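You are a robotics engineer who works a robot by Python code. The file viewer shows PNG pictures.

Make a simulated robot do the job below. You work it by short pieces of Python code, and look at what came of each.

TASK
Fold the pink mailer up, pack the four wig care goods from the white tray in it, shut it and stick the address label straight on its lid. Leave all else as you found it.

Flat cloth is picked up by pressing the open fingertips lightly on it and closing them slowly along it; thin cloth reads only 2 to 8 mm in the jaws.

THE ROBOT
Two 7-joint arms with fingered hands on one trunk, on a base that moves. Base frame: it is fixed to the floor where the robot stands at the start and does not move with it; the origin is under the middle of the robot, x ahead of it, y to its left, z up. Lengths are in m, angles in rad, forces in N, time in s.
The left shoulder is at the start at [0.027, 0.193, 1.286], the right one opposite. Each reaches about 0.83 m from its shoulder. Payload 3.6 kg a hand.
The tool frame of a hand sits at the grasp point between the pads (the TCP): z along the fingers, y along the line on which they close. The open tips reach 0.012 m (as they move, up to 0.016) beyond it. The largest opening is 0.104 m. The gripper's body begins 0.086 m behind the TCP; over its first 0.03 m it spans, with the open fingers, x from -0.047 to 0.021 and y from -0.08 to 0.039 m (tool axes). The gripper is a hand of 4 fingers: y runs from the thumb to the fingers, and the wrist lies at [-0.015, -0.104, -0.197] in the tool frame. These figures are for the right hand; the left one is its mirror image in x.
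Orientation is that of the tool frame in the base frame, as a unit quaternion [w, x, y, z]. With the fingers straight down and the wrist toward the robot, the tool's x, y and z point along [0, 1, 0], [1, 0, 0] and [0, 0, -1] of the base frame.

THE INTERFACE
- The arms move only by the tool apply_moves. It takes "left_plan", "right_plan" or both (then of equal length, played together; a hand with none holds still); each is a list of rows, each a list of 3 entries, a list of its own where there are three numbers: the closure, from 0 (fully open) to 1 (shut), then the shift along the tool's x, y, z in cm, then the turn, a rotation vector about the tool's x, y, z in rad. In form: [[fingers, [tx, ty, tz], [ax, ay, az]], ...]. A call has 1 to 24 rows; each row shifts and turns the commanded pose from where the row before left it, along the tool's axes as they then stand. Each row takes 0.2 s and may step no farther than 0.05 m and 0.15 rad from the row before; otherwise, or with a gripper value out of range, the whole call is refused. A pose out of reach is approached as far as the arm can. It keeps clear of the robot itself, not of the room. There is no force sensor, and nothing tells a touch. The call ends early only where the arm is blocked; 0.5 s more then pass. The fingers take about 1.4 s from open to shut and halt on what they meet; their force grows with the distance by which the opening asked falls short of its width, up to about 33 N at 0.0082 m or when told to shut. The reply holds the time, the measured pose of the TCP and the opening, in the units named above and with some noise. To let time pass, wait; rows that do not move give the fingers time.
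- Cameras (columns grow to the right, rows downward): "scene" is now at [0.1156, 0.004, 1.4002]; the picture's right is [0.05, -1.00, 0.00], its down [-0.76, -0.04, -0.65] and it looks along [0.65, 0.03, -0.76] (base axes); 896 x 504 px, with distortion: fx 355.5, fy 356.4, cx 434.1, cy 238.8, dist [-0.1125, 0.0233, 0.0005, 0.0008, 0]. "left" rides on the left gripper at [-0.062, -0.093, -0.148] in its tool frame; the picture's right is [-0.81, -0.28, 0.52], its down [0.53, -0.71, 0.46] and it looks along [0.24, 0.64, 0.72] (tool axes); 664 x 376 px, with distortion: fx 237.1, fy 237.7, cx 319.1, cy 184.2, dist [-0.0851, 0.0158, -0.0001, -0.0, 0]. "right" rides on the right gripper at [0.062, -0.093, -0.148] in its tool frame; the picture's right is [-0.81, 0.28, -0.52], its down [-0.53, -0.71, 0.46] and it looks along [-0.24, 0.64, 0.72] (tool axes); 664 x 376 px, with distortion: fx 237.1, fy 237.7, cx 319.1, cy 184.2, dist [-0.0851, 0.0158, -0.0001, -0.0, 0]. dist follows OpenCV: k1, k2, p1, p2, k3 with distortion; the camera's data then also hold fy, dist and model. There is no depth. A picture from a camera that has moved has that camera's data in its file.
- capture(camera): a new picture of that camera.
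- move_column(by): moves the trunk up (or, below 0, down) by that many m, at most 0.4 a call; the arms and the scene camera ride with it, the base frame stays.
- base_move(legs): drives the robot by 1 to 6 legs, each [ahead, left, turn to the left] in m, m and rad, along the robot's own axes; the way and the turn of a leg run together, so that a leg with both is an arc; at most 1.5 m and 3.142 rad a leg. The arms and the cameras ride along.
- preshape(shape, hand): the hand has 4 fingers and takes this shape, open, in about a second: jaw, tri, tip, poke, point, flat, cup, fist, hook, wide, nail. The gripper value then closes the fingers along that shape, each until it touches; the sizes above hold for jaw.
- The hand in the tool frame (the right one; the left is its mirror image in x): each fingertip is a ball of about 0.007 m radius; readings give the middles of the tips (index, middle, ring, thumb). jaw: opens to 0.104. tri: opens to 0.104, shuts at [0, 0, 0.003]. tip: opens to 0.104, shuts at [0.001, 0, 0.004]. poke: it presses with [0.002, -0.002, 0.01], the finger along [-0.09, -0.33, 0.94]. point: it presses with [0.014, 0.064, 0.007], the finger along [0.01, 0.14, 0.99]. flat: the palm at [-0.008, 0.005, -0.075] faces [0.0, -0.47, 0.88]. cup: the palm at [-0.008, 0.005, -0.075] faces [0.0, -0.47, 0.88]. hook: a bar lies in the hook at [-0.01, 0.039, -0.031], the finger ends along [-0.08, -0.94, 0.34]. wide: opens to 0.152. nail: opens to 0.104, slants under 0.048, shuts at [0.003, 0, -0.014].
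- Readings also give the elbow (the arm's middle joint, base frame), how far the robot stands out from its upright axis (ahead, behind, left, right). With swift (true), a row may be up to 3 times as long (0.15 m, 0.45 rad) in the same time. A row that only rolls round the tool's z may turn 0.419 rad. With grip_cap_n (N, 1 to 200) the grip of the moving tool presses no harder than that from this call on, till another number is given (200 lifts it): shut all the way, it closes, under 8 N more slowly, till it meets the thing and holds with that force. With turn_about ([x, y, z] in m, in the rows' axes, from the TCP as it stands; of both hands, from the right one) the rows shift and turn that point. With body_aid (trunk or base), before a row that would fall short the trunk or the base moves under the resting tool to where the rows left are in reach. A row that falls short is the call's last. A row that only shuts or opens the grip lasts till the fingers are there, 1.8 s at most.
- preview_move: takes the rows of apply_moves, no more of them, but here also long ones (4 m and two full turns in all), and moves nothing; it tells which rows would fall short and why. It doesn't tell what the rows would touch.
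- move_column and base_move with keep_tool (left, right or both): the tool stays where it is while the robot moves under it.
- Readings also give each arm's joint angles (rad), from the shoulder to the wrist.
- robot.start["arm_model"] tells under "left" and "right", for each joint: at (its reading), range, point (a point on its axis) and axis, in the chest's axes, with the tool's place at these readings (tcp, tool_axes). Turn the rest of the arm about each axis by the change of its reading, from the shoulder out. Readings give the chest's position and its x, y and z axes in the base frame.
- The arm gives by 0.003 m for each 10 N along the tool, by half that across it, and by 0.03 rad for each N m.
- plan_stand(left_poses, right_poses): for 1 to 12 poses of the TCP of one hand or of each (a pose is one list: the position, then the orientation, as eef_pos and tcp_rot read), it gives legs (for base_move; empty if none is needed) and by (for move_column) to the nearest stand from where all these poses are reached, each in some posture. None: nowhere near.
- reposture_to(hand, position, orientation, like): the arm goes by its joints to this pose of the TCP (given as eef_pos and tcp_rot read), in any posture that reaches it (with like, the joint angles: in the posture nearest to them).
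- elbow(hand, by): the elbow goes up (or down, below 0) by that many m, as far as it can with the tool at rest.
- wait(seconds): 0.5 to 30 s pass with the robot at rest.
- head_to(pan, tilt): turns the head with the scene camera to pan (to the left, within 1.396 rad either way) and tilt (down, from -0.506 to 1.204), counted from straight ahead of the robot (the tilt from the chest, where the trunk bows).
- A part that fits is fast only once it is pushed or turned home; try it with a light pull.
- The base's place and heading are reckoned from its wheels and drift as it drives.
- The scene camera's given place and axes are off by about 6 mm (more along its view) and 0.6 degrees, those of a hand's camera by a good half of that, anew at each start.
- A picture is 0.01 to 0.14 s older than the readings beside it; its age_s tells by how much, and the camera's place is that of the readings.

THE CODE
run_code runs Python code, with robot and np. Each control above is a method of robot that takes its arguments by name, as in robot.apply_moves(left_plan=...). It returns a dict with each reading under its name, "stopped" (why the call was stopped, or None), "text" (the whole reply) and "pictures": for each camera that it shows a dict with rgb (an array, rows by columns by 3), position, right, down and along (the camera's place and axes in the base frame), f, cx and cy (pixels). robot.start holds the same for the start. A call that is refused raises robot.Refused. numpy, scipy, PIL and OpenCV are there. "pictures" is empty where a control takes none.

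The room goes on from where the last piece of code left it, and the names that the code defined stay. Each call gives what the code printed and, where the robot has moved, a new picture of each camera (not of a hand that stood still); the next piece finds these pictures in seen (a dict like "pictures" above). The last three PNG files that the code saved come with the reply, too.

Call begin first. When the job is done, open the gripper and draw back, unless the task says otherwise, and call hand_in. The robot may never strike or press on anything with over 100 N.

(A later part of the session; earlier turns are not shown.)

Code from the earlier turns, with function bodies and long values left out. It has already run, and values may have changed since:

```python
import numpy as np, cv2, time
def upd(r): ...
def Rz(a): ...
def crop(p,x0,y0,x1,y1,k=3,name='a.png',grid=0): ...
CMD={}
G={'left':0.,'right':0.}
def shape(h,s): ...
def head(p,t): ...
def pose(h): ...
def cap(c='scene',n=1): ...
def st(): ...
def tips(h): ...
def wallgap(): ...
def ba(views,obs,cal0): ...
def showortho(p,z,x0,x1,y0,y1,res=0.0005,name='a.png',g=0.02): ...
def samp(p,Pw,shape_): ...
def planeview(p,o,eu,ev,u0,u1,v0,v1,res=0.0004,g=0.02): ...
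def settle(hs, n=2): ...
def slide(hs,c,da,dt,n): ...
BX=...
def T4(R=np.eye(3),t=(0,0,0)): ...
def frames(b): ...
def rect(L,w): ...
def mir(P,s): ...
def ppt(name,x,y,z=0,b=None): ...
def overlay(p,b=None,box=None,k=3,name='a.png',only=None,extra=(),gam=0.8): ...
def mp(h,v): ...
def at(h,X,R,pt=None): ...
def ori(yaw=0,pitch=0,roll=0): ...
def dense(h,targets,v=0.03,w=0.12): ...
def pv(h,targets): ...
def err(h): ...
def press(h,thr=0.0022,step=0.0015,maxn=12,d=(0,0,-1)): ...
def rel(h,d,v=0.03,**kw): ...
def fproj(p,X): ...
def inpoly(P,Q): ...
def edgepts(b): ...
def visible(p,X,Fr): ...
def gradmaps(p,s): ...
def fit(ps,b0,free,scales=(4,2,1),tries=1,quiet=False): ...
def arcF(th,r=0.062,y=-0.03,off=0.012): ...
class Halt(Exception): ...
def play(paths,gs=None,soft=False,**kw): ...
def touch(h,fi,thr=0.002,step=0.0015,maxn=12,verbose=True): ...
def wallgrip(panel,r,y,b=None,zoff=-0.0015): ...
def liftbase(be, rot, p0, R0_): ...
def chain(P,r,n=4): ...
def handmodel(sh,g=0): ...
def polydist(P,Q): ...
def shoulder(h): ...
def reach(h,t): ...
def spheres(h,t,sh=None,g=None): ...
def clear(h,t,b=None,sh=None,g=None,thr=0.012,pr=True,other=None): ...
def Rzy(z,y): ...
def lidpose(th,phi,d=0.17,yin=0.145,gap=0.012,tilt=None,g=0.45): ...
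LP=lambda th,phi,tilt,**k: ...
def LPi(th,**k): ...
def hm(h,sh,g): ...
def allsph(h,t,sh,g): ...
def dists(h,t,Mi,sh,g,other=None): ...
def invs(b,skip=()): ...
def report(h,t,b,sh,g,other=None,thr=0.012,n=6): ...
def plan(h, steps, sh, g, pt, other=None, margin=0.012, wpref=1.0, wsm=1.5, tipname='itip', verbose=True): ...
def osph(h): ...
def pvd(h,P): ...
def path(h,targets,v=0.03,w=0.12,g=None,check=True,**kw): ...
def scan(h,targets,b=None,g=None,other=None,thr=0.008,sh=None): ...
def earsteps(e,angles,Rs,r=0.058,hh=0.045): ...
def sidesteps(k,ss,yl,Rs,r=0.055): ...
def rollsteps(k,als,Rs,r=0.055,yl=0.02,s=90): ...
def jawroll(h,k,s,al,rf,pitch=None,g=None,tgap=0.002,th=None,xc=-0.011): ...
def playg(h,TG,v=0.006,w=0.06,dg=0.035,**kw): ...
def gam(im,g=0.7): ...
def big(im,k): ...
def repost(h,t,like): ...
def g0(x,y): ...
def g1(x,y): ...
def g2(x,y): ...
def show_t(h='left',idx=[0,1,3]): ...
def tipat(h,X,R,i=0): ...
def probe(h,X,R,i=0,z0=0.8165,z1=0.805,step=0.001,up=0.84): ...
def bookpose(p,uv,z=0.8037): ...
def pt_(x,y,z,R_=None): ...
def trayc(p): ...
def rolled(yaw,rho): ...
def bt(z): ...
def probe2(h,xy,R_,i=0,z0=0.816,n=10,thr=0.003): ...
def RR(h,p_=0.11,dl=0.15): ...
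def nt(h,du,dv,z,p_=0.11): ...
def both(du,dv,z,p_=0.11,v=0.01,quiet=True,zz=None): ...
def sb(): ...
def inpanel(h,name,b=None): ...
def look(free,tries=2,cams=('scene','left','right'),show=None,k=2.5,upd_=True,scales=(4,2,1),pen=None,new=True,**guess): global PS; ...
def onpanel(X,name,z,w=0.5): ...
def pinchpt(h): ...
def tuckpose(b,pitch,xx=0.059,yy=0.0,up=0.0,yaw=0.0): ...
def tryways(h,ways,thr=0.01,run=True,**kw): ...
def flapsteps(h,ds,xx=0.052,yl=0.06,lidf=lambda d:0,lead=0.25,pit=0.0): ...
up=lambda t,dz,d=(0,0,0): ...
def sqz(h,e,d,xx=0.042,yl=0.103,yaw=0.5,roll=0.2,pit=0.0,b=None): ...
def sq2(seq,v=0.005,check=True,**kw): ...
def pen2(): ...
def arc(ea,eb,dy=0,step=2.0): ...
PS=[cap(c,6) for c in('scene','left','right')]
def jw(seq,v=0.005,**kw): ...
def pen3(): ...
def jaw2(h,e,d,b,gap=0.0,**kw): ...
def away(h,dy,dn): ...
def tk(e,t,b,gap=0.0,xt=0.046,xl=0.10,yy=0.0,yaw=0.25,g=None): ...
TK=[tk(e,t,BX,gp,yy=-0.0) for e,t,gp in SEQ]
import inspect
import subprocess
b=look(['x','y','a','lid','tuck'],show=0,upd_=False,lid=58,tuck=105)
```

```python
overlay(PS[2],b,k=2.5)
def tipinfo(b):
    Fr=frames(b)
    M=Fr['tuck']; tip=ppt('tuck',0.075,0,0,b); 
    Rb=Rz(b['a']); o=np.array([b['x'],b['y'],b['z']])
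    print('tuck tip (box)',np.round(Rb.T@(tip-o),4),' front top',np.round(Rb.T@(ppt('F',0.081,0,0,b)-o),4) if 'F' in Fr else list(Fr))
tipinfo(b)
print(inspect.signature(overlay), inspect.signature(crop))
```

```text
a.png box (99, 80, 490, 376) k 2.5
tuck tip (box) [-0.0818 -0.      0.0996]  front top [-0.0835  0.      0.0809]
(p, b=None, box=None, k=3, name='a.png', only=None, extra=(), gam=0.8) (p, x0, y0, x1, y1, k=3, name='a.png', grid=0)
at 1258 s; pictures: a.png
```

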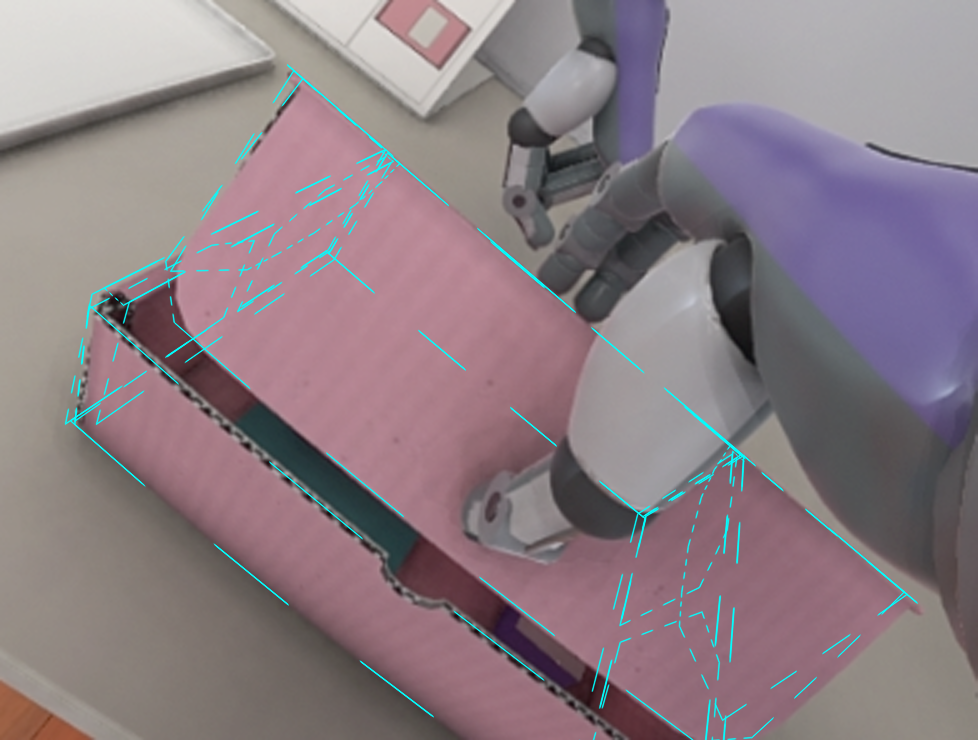

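```python
def inp(X,name,b):
    M=frames(b)[name]; return np.round((X-M[:3,3])@M[:3,:3],4)
tp=tips('right'); print(inp(tp[3],'tuck',b),[inp(tp[i],'lid',b) for i in range(3)])
BX.update({k:b[k] for k in 'xya'})
p,g,_=tk(32,117,BX); print(p[0],g)
playg('right',[(p,g)])
print(err('right')); print(tips('right'))
b=look(['x','y','a','lid','tuck'],show=2,upd_=False,lid=58,tuck=108); tipinfo(b)
tp=tips('right'); print(inp(tp[3],'tuck',b),[inp(tp[i],'lid',b) for i in range(3)])
```

```text
[ 0.0527 -0.0019 -0.0054] [array([ 0.1013,  0.0234, -0.0068]), array([ 0.1002,  0.0059, -0.0075]), array([ 0.1017, -0.0108, -0.009 ])]
[0.4914 0.154  0.9347] 0.42047477264893046
right at [0.4894 0.1545 0.9349] err mm [-2.   0.6  0.2] rot [-0.001  0.007 -0.006] w 0.0591
[-0.002   0.0006  0.0002]
[[0.5229 0.1661 0.9437]
 [0.5259 0.1496 0.9438]
 [0.5217 0.1329 0.9457]
 [0.4535 0.1494 0.9189]]
fit {'x': 0.5257, 'y': 0.1435, 'a': -0.09, 'lid': 57.1, 'tuck': 103.3} score 37.56
a.png box (92, 83, 495, 376) k 2.5
tuck tip (box) [-0.0754 -0.      0.0949]  front top [-0.0835 -0.      0.0809]
[ 0.0525 -0.0006 -0.005 ] [array([ 0.1043,  0.0223, -0.0056]), array([ 0.1006,  0.0062, -0.0081]), array([ 0.1039, -0.0109, -0.0082])]
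at 1259 s; pictures: scene, right, a.png
```

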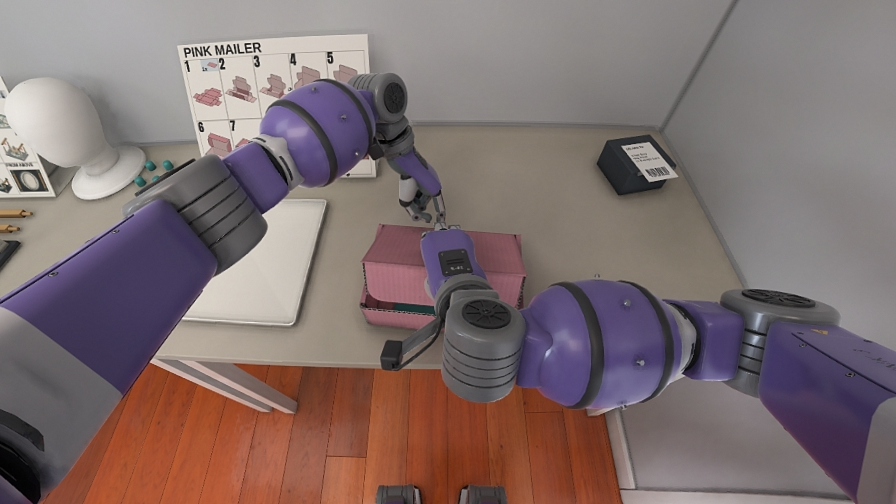

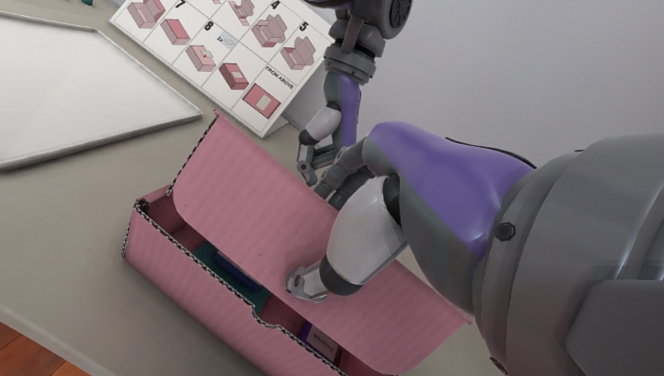

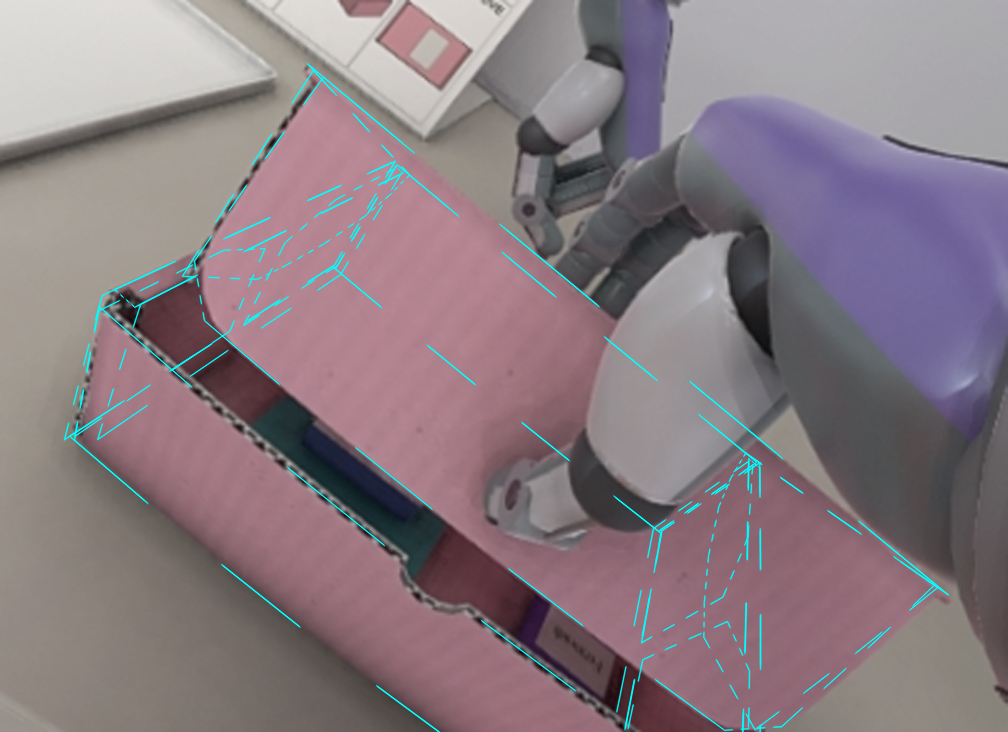

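```python
sq=[tk(e,118,BX)[:2] for e in (29,26,23.5)]
playg('right',sq)
print(err('right')); print(tips('right'))
b=look(['x','y','a','lid','tuck'],show=2,upd_=False,lid=65,tuck=104); tipinfo(b)
tp=tips('right'); print(inp(tp[3],'tuck',b),[inp(tp[i],'lid',b) for i in range(3)])
```

```text
right at [0.4825 0.1534 0.9187] err mm [-2.7 -0.4  1.4] rot [ 0.001  0.008 -0.003] w 0.0591
[-0.0027 -0.0004  0.0014]
[[0.5143 0.1647 0.9327]
 [0.5173 0.1483 0.9328]
 [0.513  0.1315 0.9336]
 [0.4483 0.1485 0.8972]]
fit {'x': 0.5262, 'y': 0.1396, 'a': -0.0927, 'lid': 65.0, 'tuck': 107.1} score 42.25
a.png box (89, 89, 501, 376) k 2.5
tuck tip (box) [-0.071   0.      0.0728]  front top [-0.0835 -0.      0.0809]
[ 0.053   0.0017 -0.0107] [array([ 0.1063,  0.0239, -0.0058]), array([ 0.1022,  0.0078, -0.0078]), array([ 0.1051, -0.0093, -0.0074])]
at 1260 s; pictures: scene, right, a.png
```

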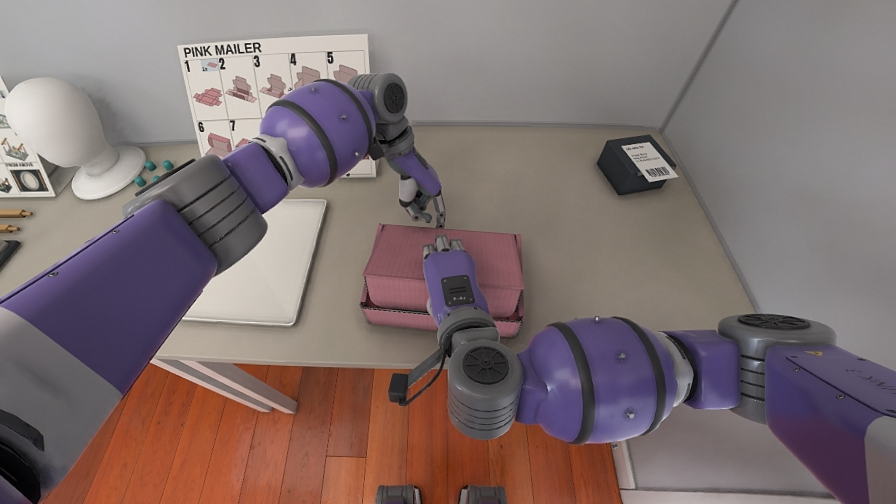

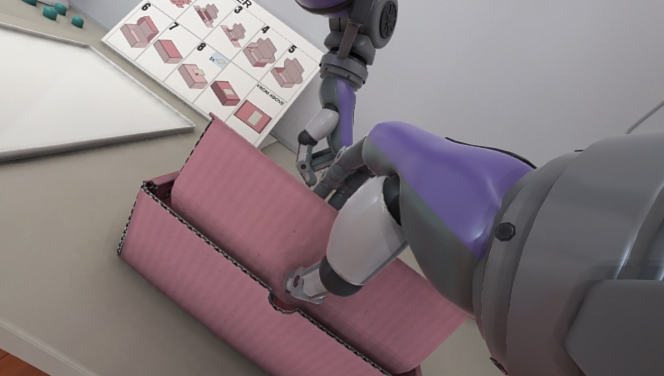

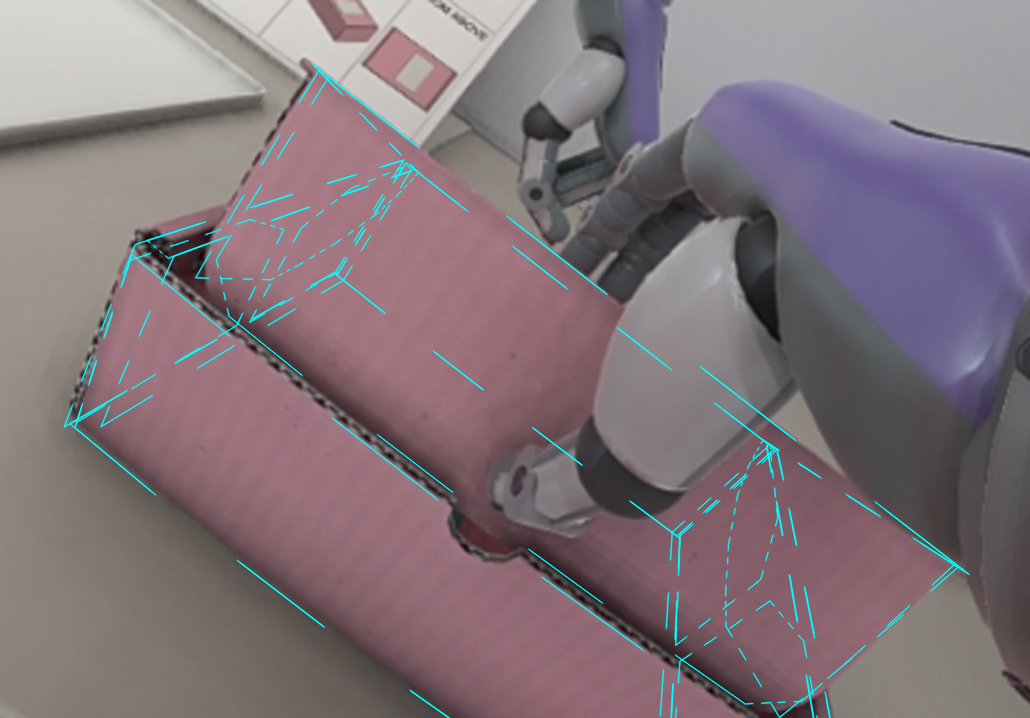

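```python
BX.update({k:b[k] for k in 'xya'})
BX['y']=0.1415
sq=[tk(21,117,BX)[:2],tk(20,108,BX)[:2]]
playg('right',sq)
print(err('right')); tp=tips('right'); print(tp)
P,R=CMD['right']; print(P,R,G['right'])
print('finger mid local',R.T@(tp[1]-pose('right')[0]))
b=look(['x','y','a','lid','tuck'],show=2,upd_=False,lid=69,tuck=102); tipinfo(b)
print(inp(tp[3],'tuck',b),[inp(tp[i],'lid',b) for i in range(3)])
```

```text
right at [0.481  0.1548 0.9113] err mm [-0.6  0.8  0.5] rot [-0.     0.004 -0.005] w 0.0631
[-0.0006  0.0008  0.0005]
[[0.5174 0.1665 0.9268]
 [0.5183 0.1497 0.9263]
 [0.5138 0.1326 0.9277]
 [0.4449 0.1504 0.8895]]
[0.4815 0.1539 0.9108] [[-0.1566  0.8675  0.4721]
 [ 0.9877  0.1376  0.0749]
 [-0.      0.478  -0.8783]] 0.3702240325048882
finger mid local [-0.0109  0.0388  0.004 ]
fit {'x': 0.5262, 'y': 0.1408, 'a': -0.0912, 'lid': 68.6, 'tuck': 99.4} score 50.31
a.png box (95, 89, 498, 376) k 2.5
tuck tip (box) [-0.0801  0.      0.0649]  front top [-0.0835 -0.      0.0809]
[ 0.0523  0.0021 -0.0067] [array([ 0.1007,  0.0248, -0.0081]), array([ 0.0983,  0.0081, -0.0086]), array([ 0.1014, -0.0093, -0.0088])]
at 1261 s; pictures: scene, right, a.png
```

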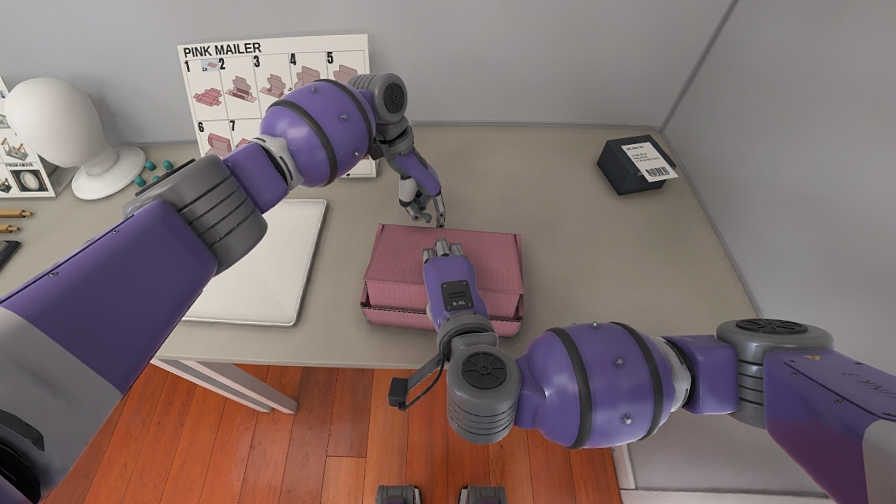

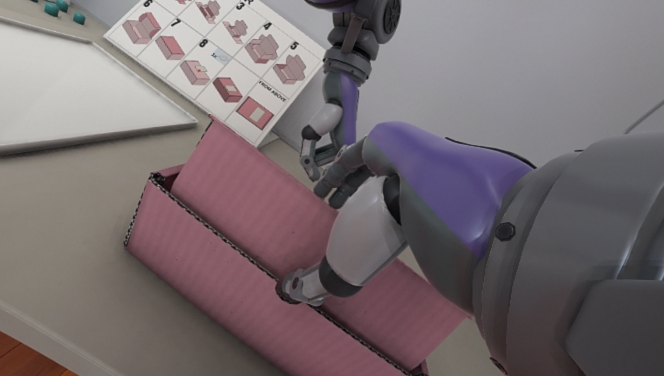

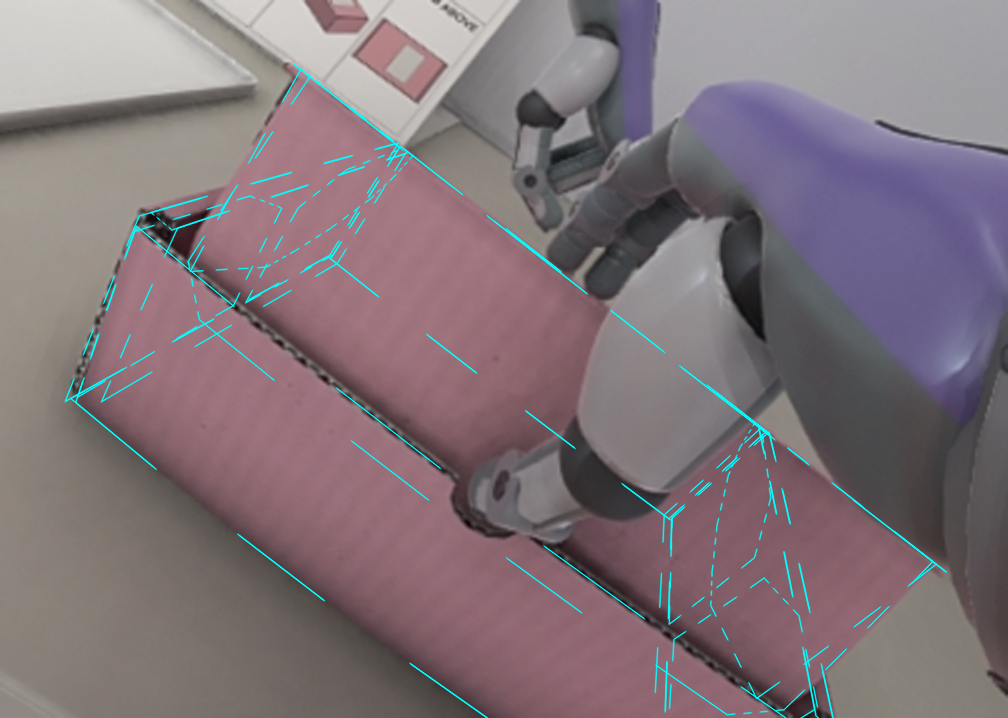

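```python
BX.update({k:b[k] for k in 'xya'})
def lp(e,pitch,g,xl=0.10,yy=0.008,d=0.0095,yaw=0.157,b=None):
    bb=dict(b or BX); bb['lid']=180-e-bb['B']
    F_=ppt('lid',xl,yy,-d,bb); R_=ori(yaw,pitch,0); span=0.119-0.108*g
    return (F_-R_@[-0.011,span/2-0.0008,0.004],R_),g
print(lp(21,0.498,0.37), CMD['right'])
sq=[lp(21,0.42,0.33),lp(21,0.33,0.22),lp(20.5,0.25,0.1)]
for p,g in sq: print(np.round(p[0],4), np.round(p[0]+p[1]@[0,-(0.119-0.108*g)/2,0.003],4))
```

```text
((array([0.4792, 0.155 , 0.9117]), array([[-0.1564,  0.8677,  0.4718],
       [ 0.9877,  0.1374,  0.0747],
       [ 0.    ,  0.4777, -0.8785]])), 0.37) (array([0.4815, 0.1539, 0.9108]), array([[-0.1566,  0.8675,  0.4721],
       [ 0.9877,  0.1376,  0.0749],
       [-0.    ,  0.478 , -0.8783]]))
[0.4762 0.1545 0.9137] [0.4398 0.1488 0.894 ]
[0.4697 0.1535 0.9153] [0.4261 0.1466 0.897 ]
[0.4623 0.1524 0.9166] [0.4113 0.1443 0.9003]
at 1261 s; pictures: none, as the robot has not moved
```

```python
playg('right',sq+[lp(e,0.25,0.1) for e in (17,13,10)])
print(err('right')); tp=tips('right'); print(tp)
b=look(['x','y','a','lid','tuck'],show=2,upd_=False,lid=79,tuck=93); tipinfo(b)
print([inp(tp[i],'lid',b) for i in range(3)])
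```

```text
right at [0.4549 0.1531 0.9003] err mm [-0.9  0.1  0.9] rot [-0.001  0.002 -0.005] w 0.0952
[-0.0009  0.0001  0.0009]
[[0.5075 0.1666 0.9094]
 [0.5093 0.1505 0.9097]
 [0.5124 0.133  0.913 ]
 [0.4024 0.1453 0.8842]]
fit {'x': 0.5253, 'y': 0.1399, 'a': -0.086, 'lid': 78.5, 'tuck': 82.4} score 48.29
a.png box (137, 84, 465, 376) k 2.5
tuck tip (box) [-0.0968  0.      0.0419]  front top [-0.0835 -0.      0.0809]
[array([ 0.1029,  0.025 , -0.0065]), array([ 0.0999,  0.0091, -0.0074]), array([ 0.0961, -0.008 , -0.0116])]
at 1264 s; pictures: scene, right, a.png
```

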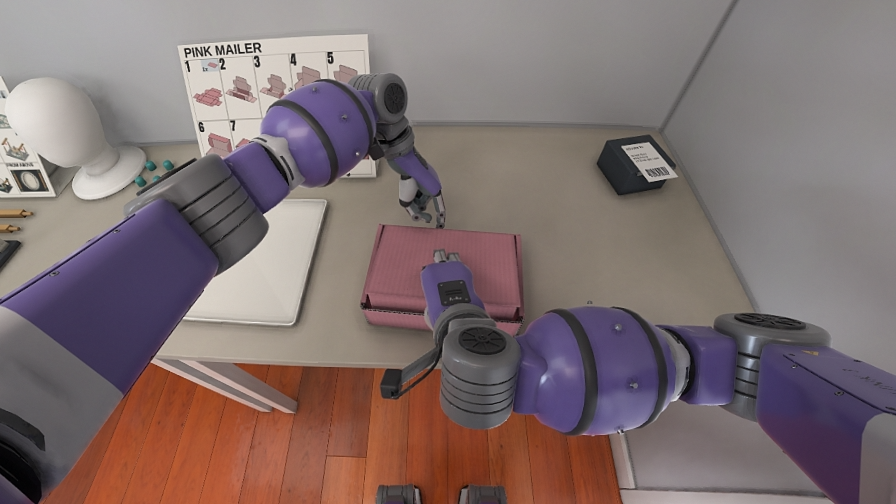

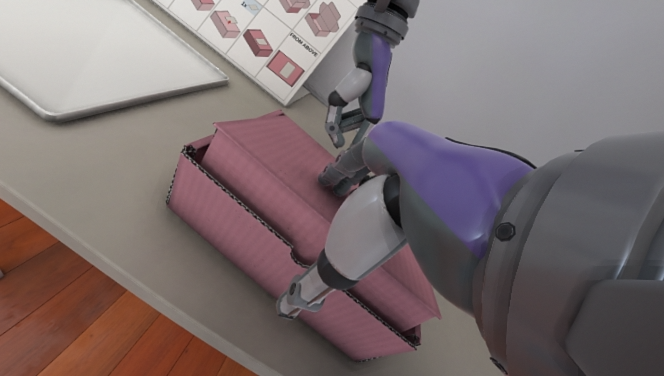

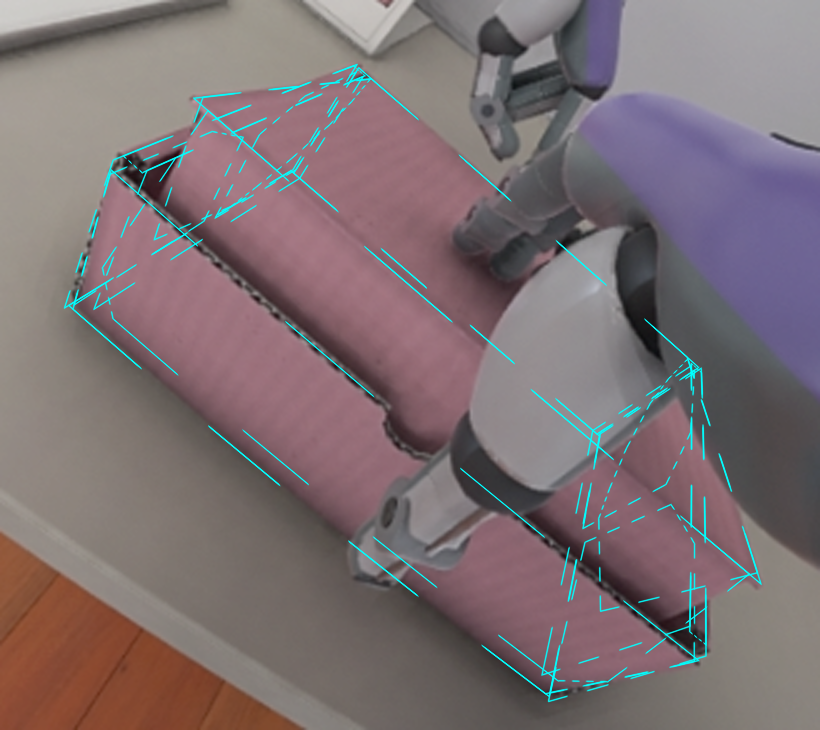

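```python
for e in (6,3,1,-1):
    playg('right',[lp(e,0.25,0.1)])
    tp=tips('right'); print(e,np.round(tp[:3,2],4))
b=look(['x','y','a','lid'],show=2,upd_=False,lid=89,tuck=88); tipinfo(b)
print([inp(tp[i],'lid',b) for i in range(3)])
```

```text
right at [0.4528 0.1521 0.8928] err mm [-1.4 -1.1  0.2] rot [-0.002  0.003 -0.002] w 0.0922
6 [0.9013 0.9018 0.9054]
right at [0.4504 0.153  0.8883] err mm [-2.9 -0.3  0.9] rot [-0.002  0.003 -0.002] w 0.0958
3 [0.8967 0.898  0.9009]
right at [0.4509 0.1532 0.8843] err mm [-2.  -0.   0.4] rot [-0.003  0.005 -0.004] w 0.0923
1 [0.8932 0.8944 0.8969]
right at [0.4501 0.1542 0.8817] err mm [-2.4  0.9  1.3] rot [-0.004  0.002 -0.002] w 0.0935
-1 [0.8909 0.8912 0.8944]
fit {'x': 0.5252, 'y': 0.1428, 'a': -0.0871, 'lid': 90.2} score 69.34
a.png box (143, 71, 461, 376) k 2.5
tuck tip (box) [-0.0778 -0.      0.0062]  front top [-0.0835  0.      0.0809]
[array([ 0.1047,  0.0234, -0.0088]), array([ 0.1009,  0.0067, -0.0091]), array([ 0.0962, -0.01  , -0.0124])]
at 1267 s; pictures: scene, right, a.png
```

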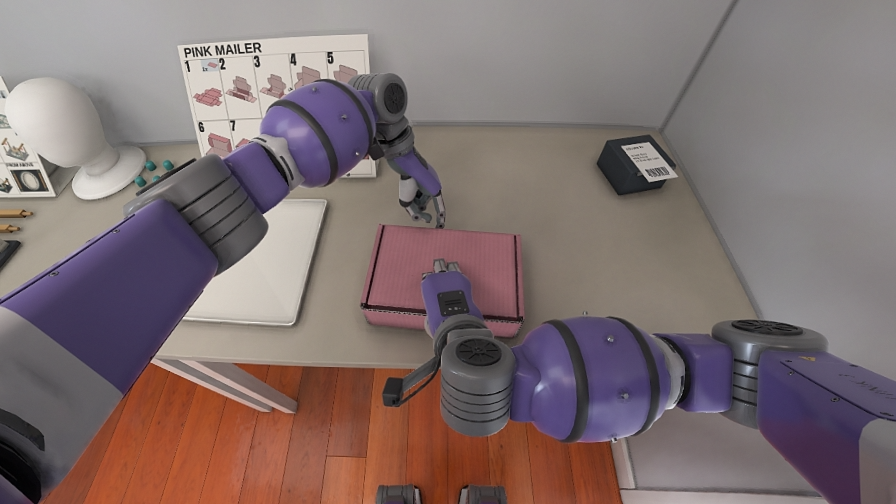

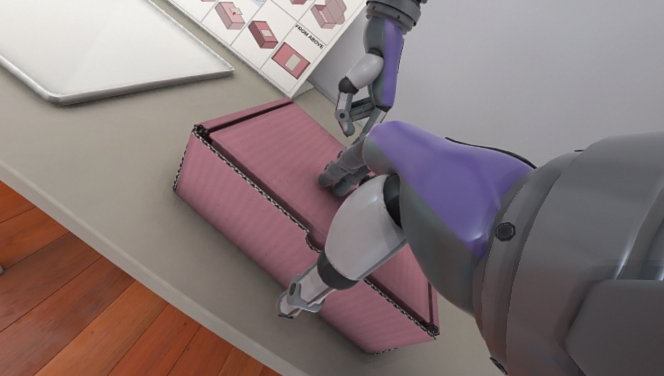

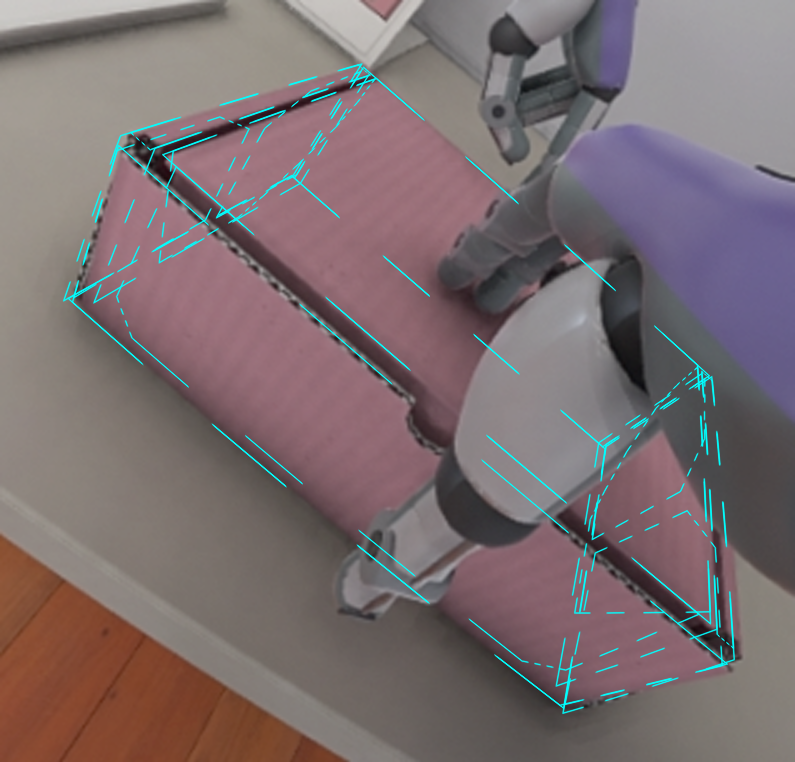

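```python
BX.update({k:b[k] for k in 'xya'})
for e in (-2,-3):
    playg('right',[lp(e,0.25,0.1)])
    tp=tips('right'); print(e,np.round(tp[:3,2],4))
upd(robot.wait(seconds=15))
b=look(['x','y','a','lid'],show=2,upd_=False,lid=91,tuck=88); tipinfo(b)
tp=tips('right');print([inp(tp[i],'lid',b) for i in range(3)], err('right'))
```

```text
right at [0.449  0.1544 0.8795] err mm [-2.4 -0.8  0.8] rot [-0.005  0.003 -0.005] w 0.0939
-2 [0.8886 0.889  0.8922]
right at [0.45   0.1553 0.8789] err mm [-1.3  0.1  2. ] rot [-0.003  0.002 -0.005] w 0.0933
-3 [0.8881 0.8889 0.8916]
fit {'x': 0.5251, 'y': 0.1416, 'a': -0.0876, 'lid': 92.1} score 68.96
a.png box (147, 70, 467, 376) k 2.5
tuck tip (box) [-0.0753 -0.      0.0012]  front top [-0.0835  0.      0.0809]
[array([ 0.1045,  0.0258, -0.0095]), array([ 0.1005,  0.0094, -0.0103]), array([ 0.096 , -0.0077, -0.0128])] [-0.0012  0.0004  0.002 ]
at 1283 s; pictures: scene, a.png
```

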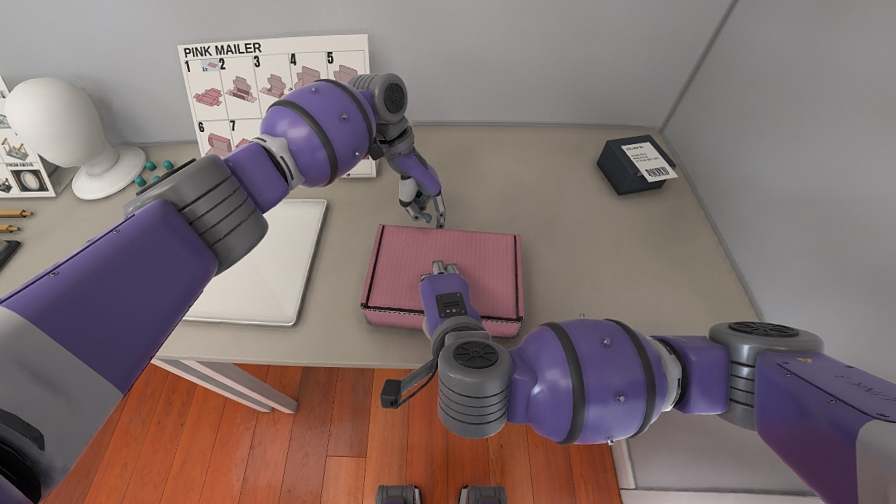

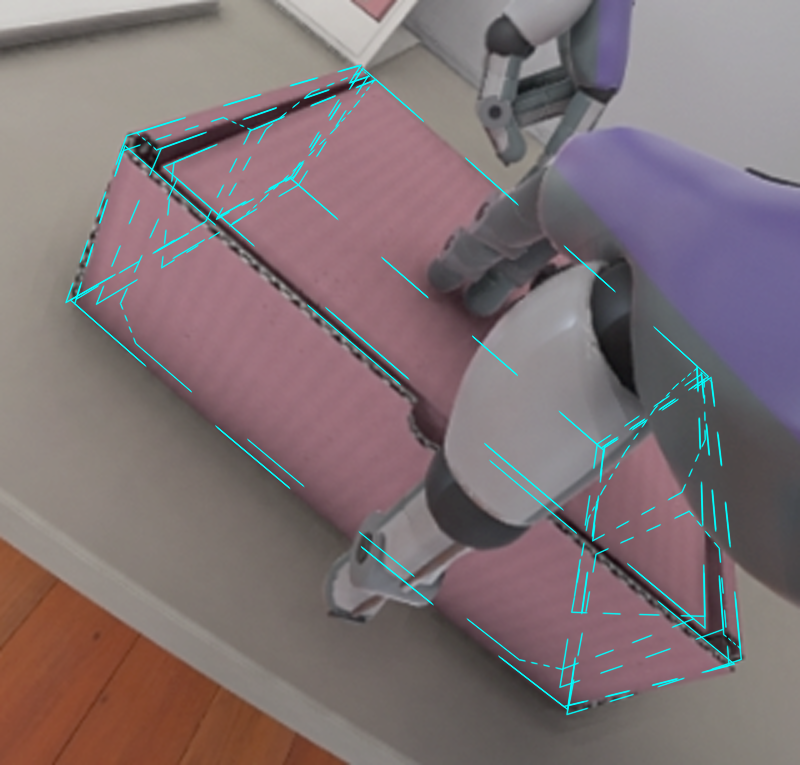

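```python
P,R=CMD['right']
path('right',[(P+[0,0,0.012],R)],v=0.004)
path('right',[(P+[0,0,0.05],R)])
Pl,Rl=CMD['left']
path('left',[(Pl+[0.015,0,0.005],Rl),(Pl+[0.02,0.0,0.08],Rl)])
upd(robot.wait(seconds=3))
b=look(['x','y','a','lid','F','B'],show=2,upd_=False,lid=90,tuck=88)
```

```text
right at [0.4489 0.1547 0.8887] err mm [-2.4 -0.5 -0.2] rot [-0.005  0.006 -0.005] w 0.093
right at [0.4493 0.1558 0.928 ] err mm [-2.   0.5  1.1] rot [-0.004  0.009 -0.005] w 0.0931
left at [0.645  0.2129 0.9652] err mm [0.3 0.7 0. ] rot [-0.001 -0.001  0.003] w 0.0
fit {'x': 0.5267, 'y': 0.1426, 'a': -0.0885, 'lid': 90.6, 'F': 86.0, 'B': 91.2} score 87.76
a.png box (140, 97, 430, 376) k 2.5
at 1289 s; pictures: scene, right, left, a.png
```

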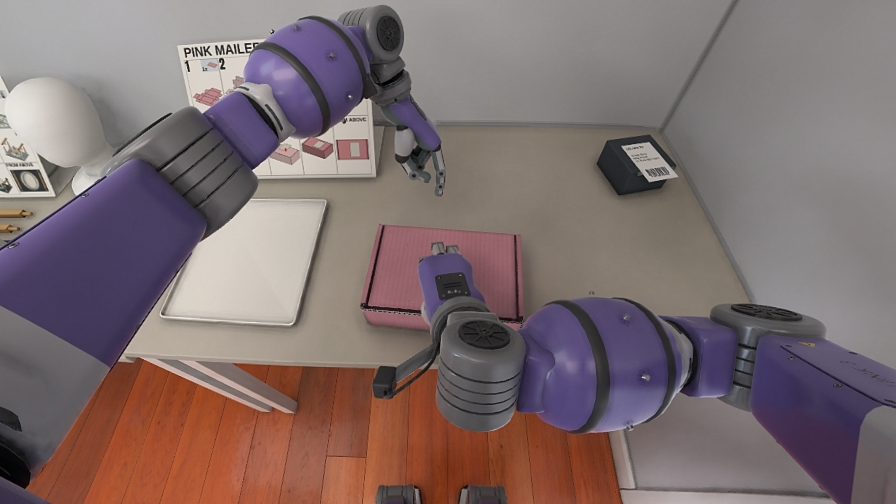

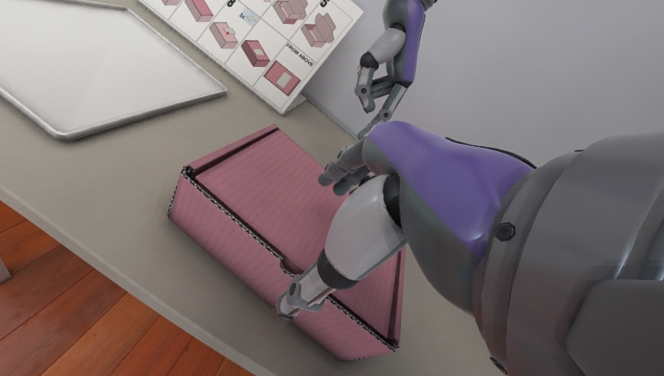

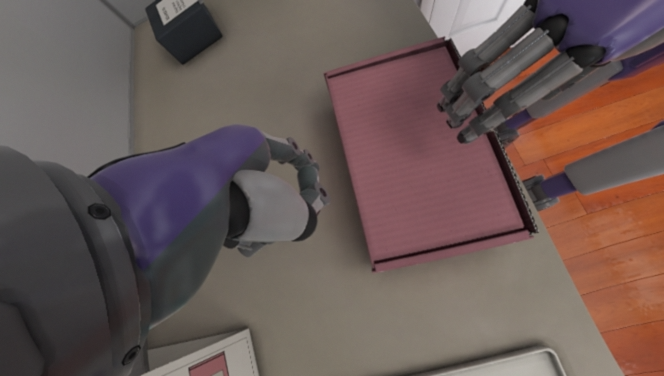

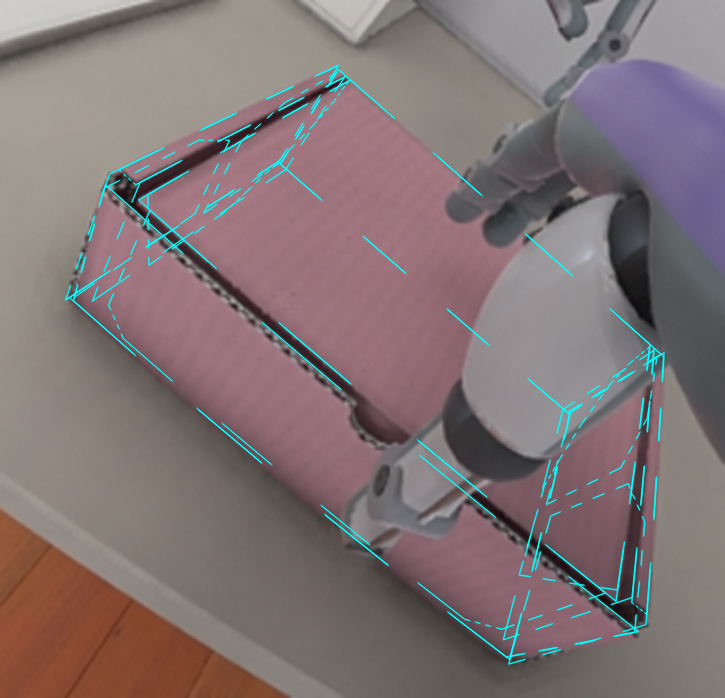

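```python
BX.update(b); BX['tuck']=88
print(subprocess.run("ls pics | head -50; ls pics | wc -l",shell=True,capture_output=True,text=True).stdout)
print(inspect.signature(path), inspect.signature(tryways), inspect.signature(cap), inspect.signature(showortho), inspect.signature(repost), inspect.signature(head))
print(CMD['left'])
pl=cap('left',1); print({k:v for k,v in pl.items() if k!='rgb'})
```

```text
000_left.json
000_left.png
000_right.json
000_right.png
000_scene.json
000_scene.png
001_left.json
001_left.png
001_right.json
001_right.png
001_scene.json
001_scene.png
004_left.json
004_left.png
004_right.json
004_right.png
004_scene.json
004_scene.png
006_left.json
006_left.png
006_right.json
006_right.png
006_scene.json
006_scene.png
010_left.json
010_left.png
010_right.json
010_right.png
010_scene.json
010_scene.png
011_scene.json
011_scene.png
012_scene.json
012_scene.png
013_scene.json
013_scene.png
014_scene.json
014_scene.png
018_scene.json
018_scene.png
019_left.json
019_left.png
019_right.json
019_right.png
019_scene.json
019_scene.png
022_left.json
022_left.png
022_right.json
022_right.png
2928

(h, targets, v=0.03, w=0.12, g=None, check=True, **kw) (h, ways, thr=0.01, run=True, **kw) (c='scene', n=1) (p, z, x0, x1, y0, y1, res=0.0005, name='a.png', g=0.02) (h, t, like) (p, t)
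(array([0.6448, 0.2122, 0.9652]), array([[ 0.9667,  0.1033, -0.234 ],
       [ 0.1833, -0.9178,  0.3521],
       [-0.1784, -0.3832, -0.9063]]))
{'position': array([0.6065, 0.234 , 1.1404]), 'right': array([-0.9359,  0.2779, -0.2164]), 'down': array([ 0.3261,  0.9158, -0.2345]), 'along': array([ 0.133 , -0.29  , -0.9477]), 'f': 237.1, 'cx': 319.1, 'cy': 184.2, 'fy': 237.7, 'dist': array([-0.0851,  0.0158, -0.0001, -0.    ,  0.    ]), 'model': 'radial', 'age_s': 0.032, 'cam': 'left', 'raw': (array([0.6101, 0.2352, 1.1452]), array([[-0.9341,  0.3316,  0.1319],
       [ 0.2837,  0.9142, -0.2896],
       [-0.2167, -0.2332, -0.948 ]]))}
at 1289 s; pictures: none, as the robot has not moved
```

```python
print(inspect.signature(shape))
P,R=CMD['right']
path('right',[(P+[0,0,0.05],R),(np.array([0.47,-0.05,1.0]),ori(0.15,0.3,0))])
Pl,Rl=CMD['left']
w1=[(np.array([0.62,0.30,1.0]),ori(-0.7,0.3,0)),(np.array([0.66,0.36,0.95]),ori(-0.2,0.35,0)),(np.array([0.72,0.35,0.90]),ori(-0.1,0.3,0))]
path('left',w1)
st()
pl=cap('left',4); crop(pl,100,0,560,300,2.2,'a.png')
```

```text
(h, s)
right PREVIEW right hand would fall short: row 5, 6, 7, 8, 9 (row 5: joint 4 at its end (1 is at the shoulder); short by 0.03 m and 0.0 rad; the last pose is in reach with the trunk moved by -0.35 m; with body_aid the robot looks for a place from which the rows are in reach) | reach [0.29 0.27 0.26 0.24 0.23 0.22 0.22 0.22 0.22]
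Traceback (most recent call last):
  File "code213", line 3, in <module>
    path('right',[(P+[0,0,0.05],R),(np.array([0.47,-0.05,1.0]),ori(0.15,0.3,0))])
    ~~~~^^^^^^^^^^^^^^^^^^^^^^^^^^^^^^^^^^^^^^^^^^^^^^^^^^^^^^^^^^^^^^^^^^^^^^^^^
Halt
at 1289 s; pictures: scene
```

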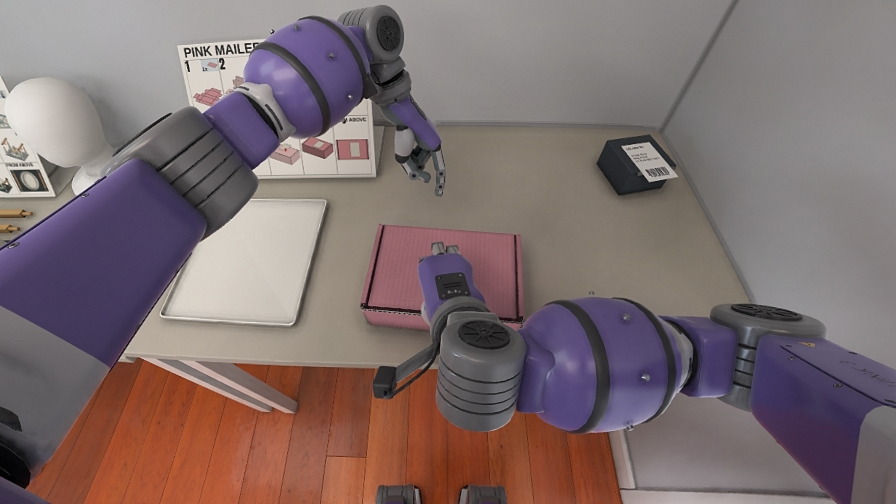

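```python
P,R=CMD['right']
path('right',[(P+[0.01,0,0.04],R),(np.array([0.58,-0.08,0.98]),ori(0.0,0.3,0))])
w1=[(np.array([0.62,0.30,1.0]),ori(-0.7,0.3,0)),(np.array([0.66,0.36,0.95]),ori(-0.2,0.35,0)),(np.array([0.72,0.35,0.90]),ori(-0.1,0.3,0))]
path('left',w1)
st(); print(wallgap())
pl=cap('left',4); crop(pl,100,0,560,300,2.2,'a.png')
```

```text
right at [ 0.5773 -0.0791  0.9789] err mm [-2.7  0.9 -1.1] rot [-0.006  0.004  0.002] w 0.0931
left at [0.7198 0.3507 0.9006] err mm [-0.2  0.7  0.6] rot [ 0.003  0.003 -0.001] w 0.0
left [0.7198 0.3507 0.9006] y [ 0.95 -0.1   0.29] z [ 0.29 -0.03 -0.96] w 0.0 point q [0.745, 0.553, -0.592, 1.485, 0.312, -0.78, 0.496] elb [0.297 0.489 1.056]
right [ 0.5771 -0.0793  0.9784] y [0.96 0.   0.29] z [ 0.29 -0.01 -0.96] w 0.0931 jaw q [1.004, 1.173, -1.208, 2.227, 0.18, -1.065, 1.339] elb [ 0.25  -0.325  1.19 ]
t 1296.1 stopped None out [0.675, 0.26, 0.42, 0.539]
0.07118858754563312
at 1296 s; pictures: scene, right, left, a.png
```

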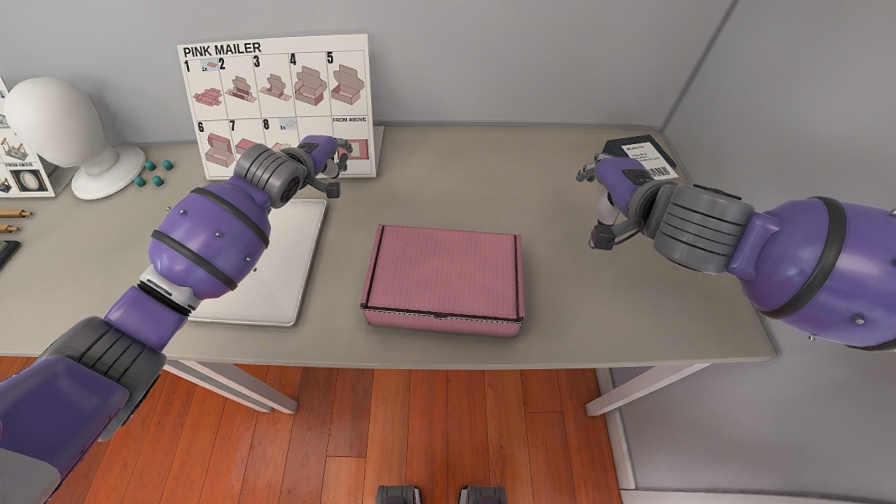

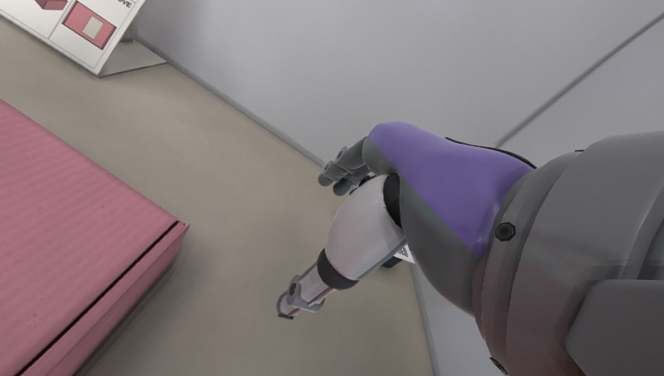

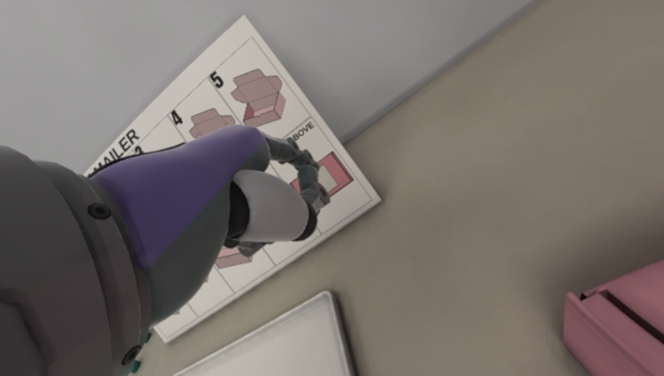

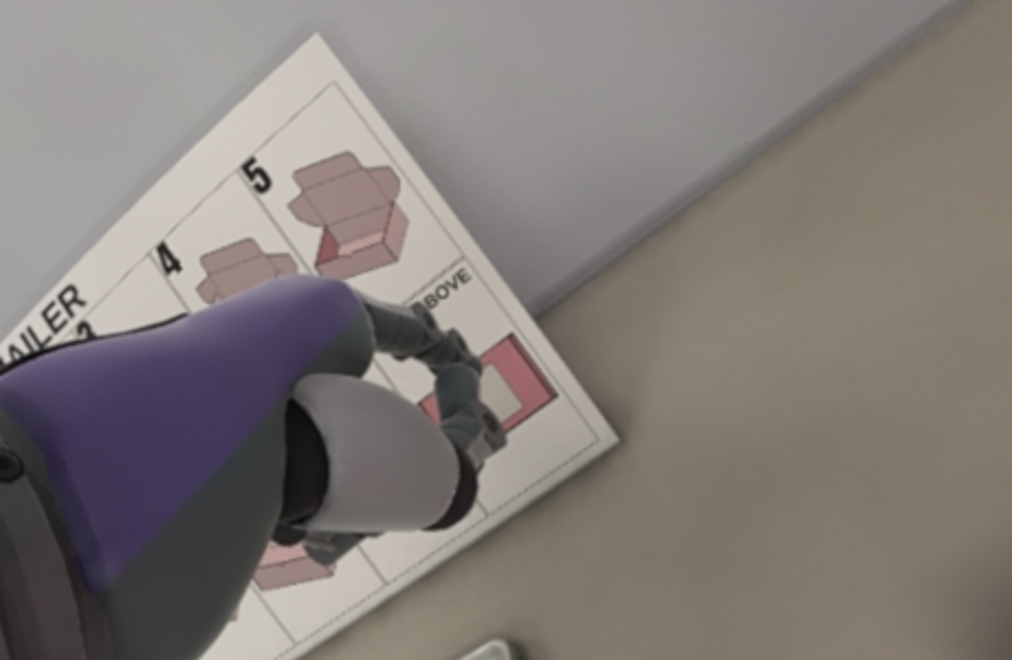

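```python
path('left',[(np.array([0.72,0.52,0.90]),ori(0.0,0.3,0))])
pl=cap('left',4); crop(pl,300,60,560,330,3.5,'a.png')
```

```text
left at [0.7203 0.5195 0.9006] err mm [ 0.3 -0.5  0.6] rot [-0.  0. -0.] w 0.0
at 1298 s; pictures: scene, left, a.png
```

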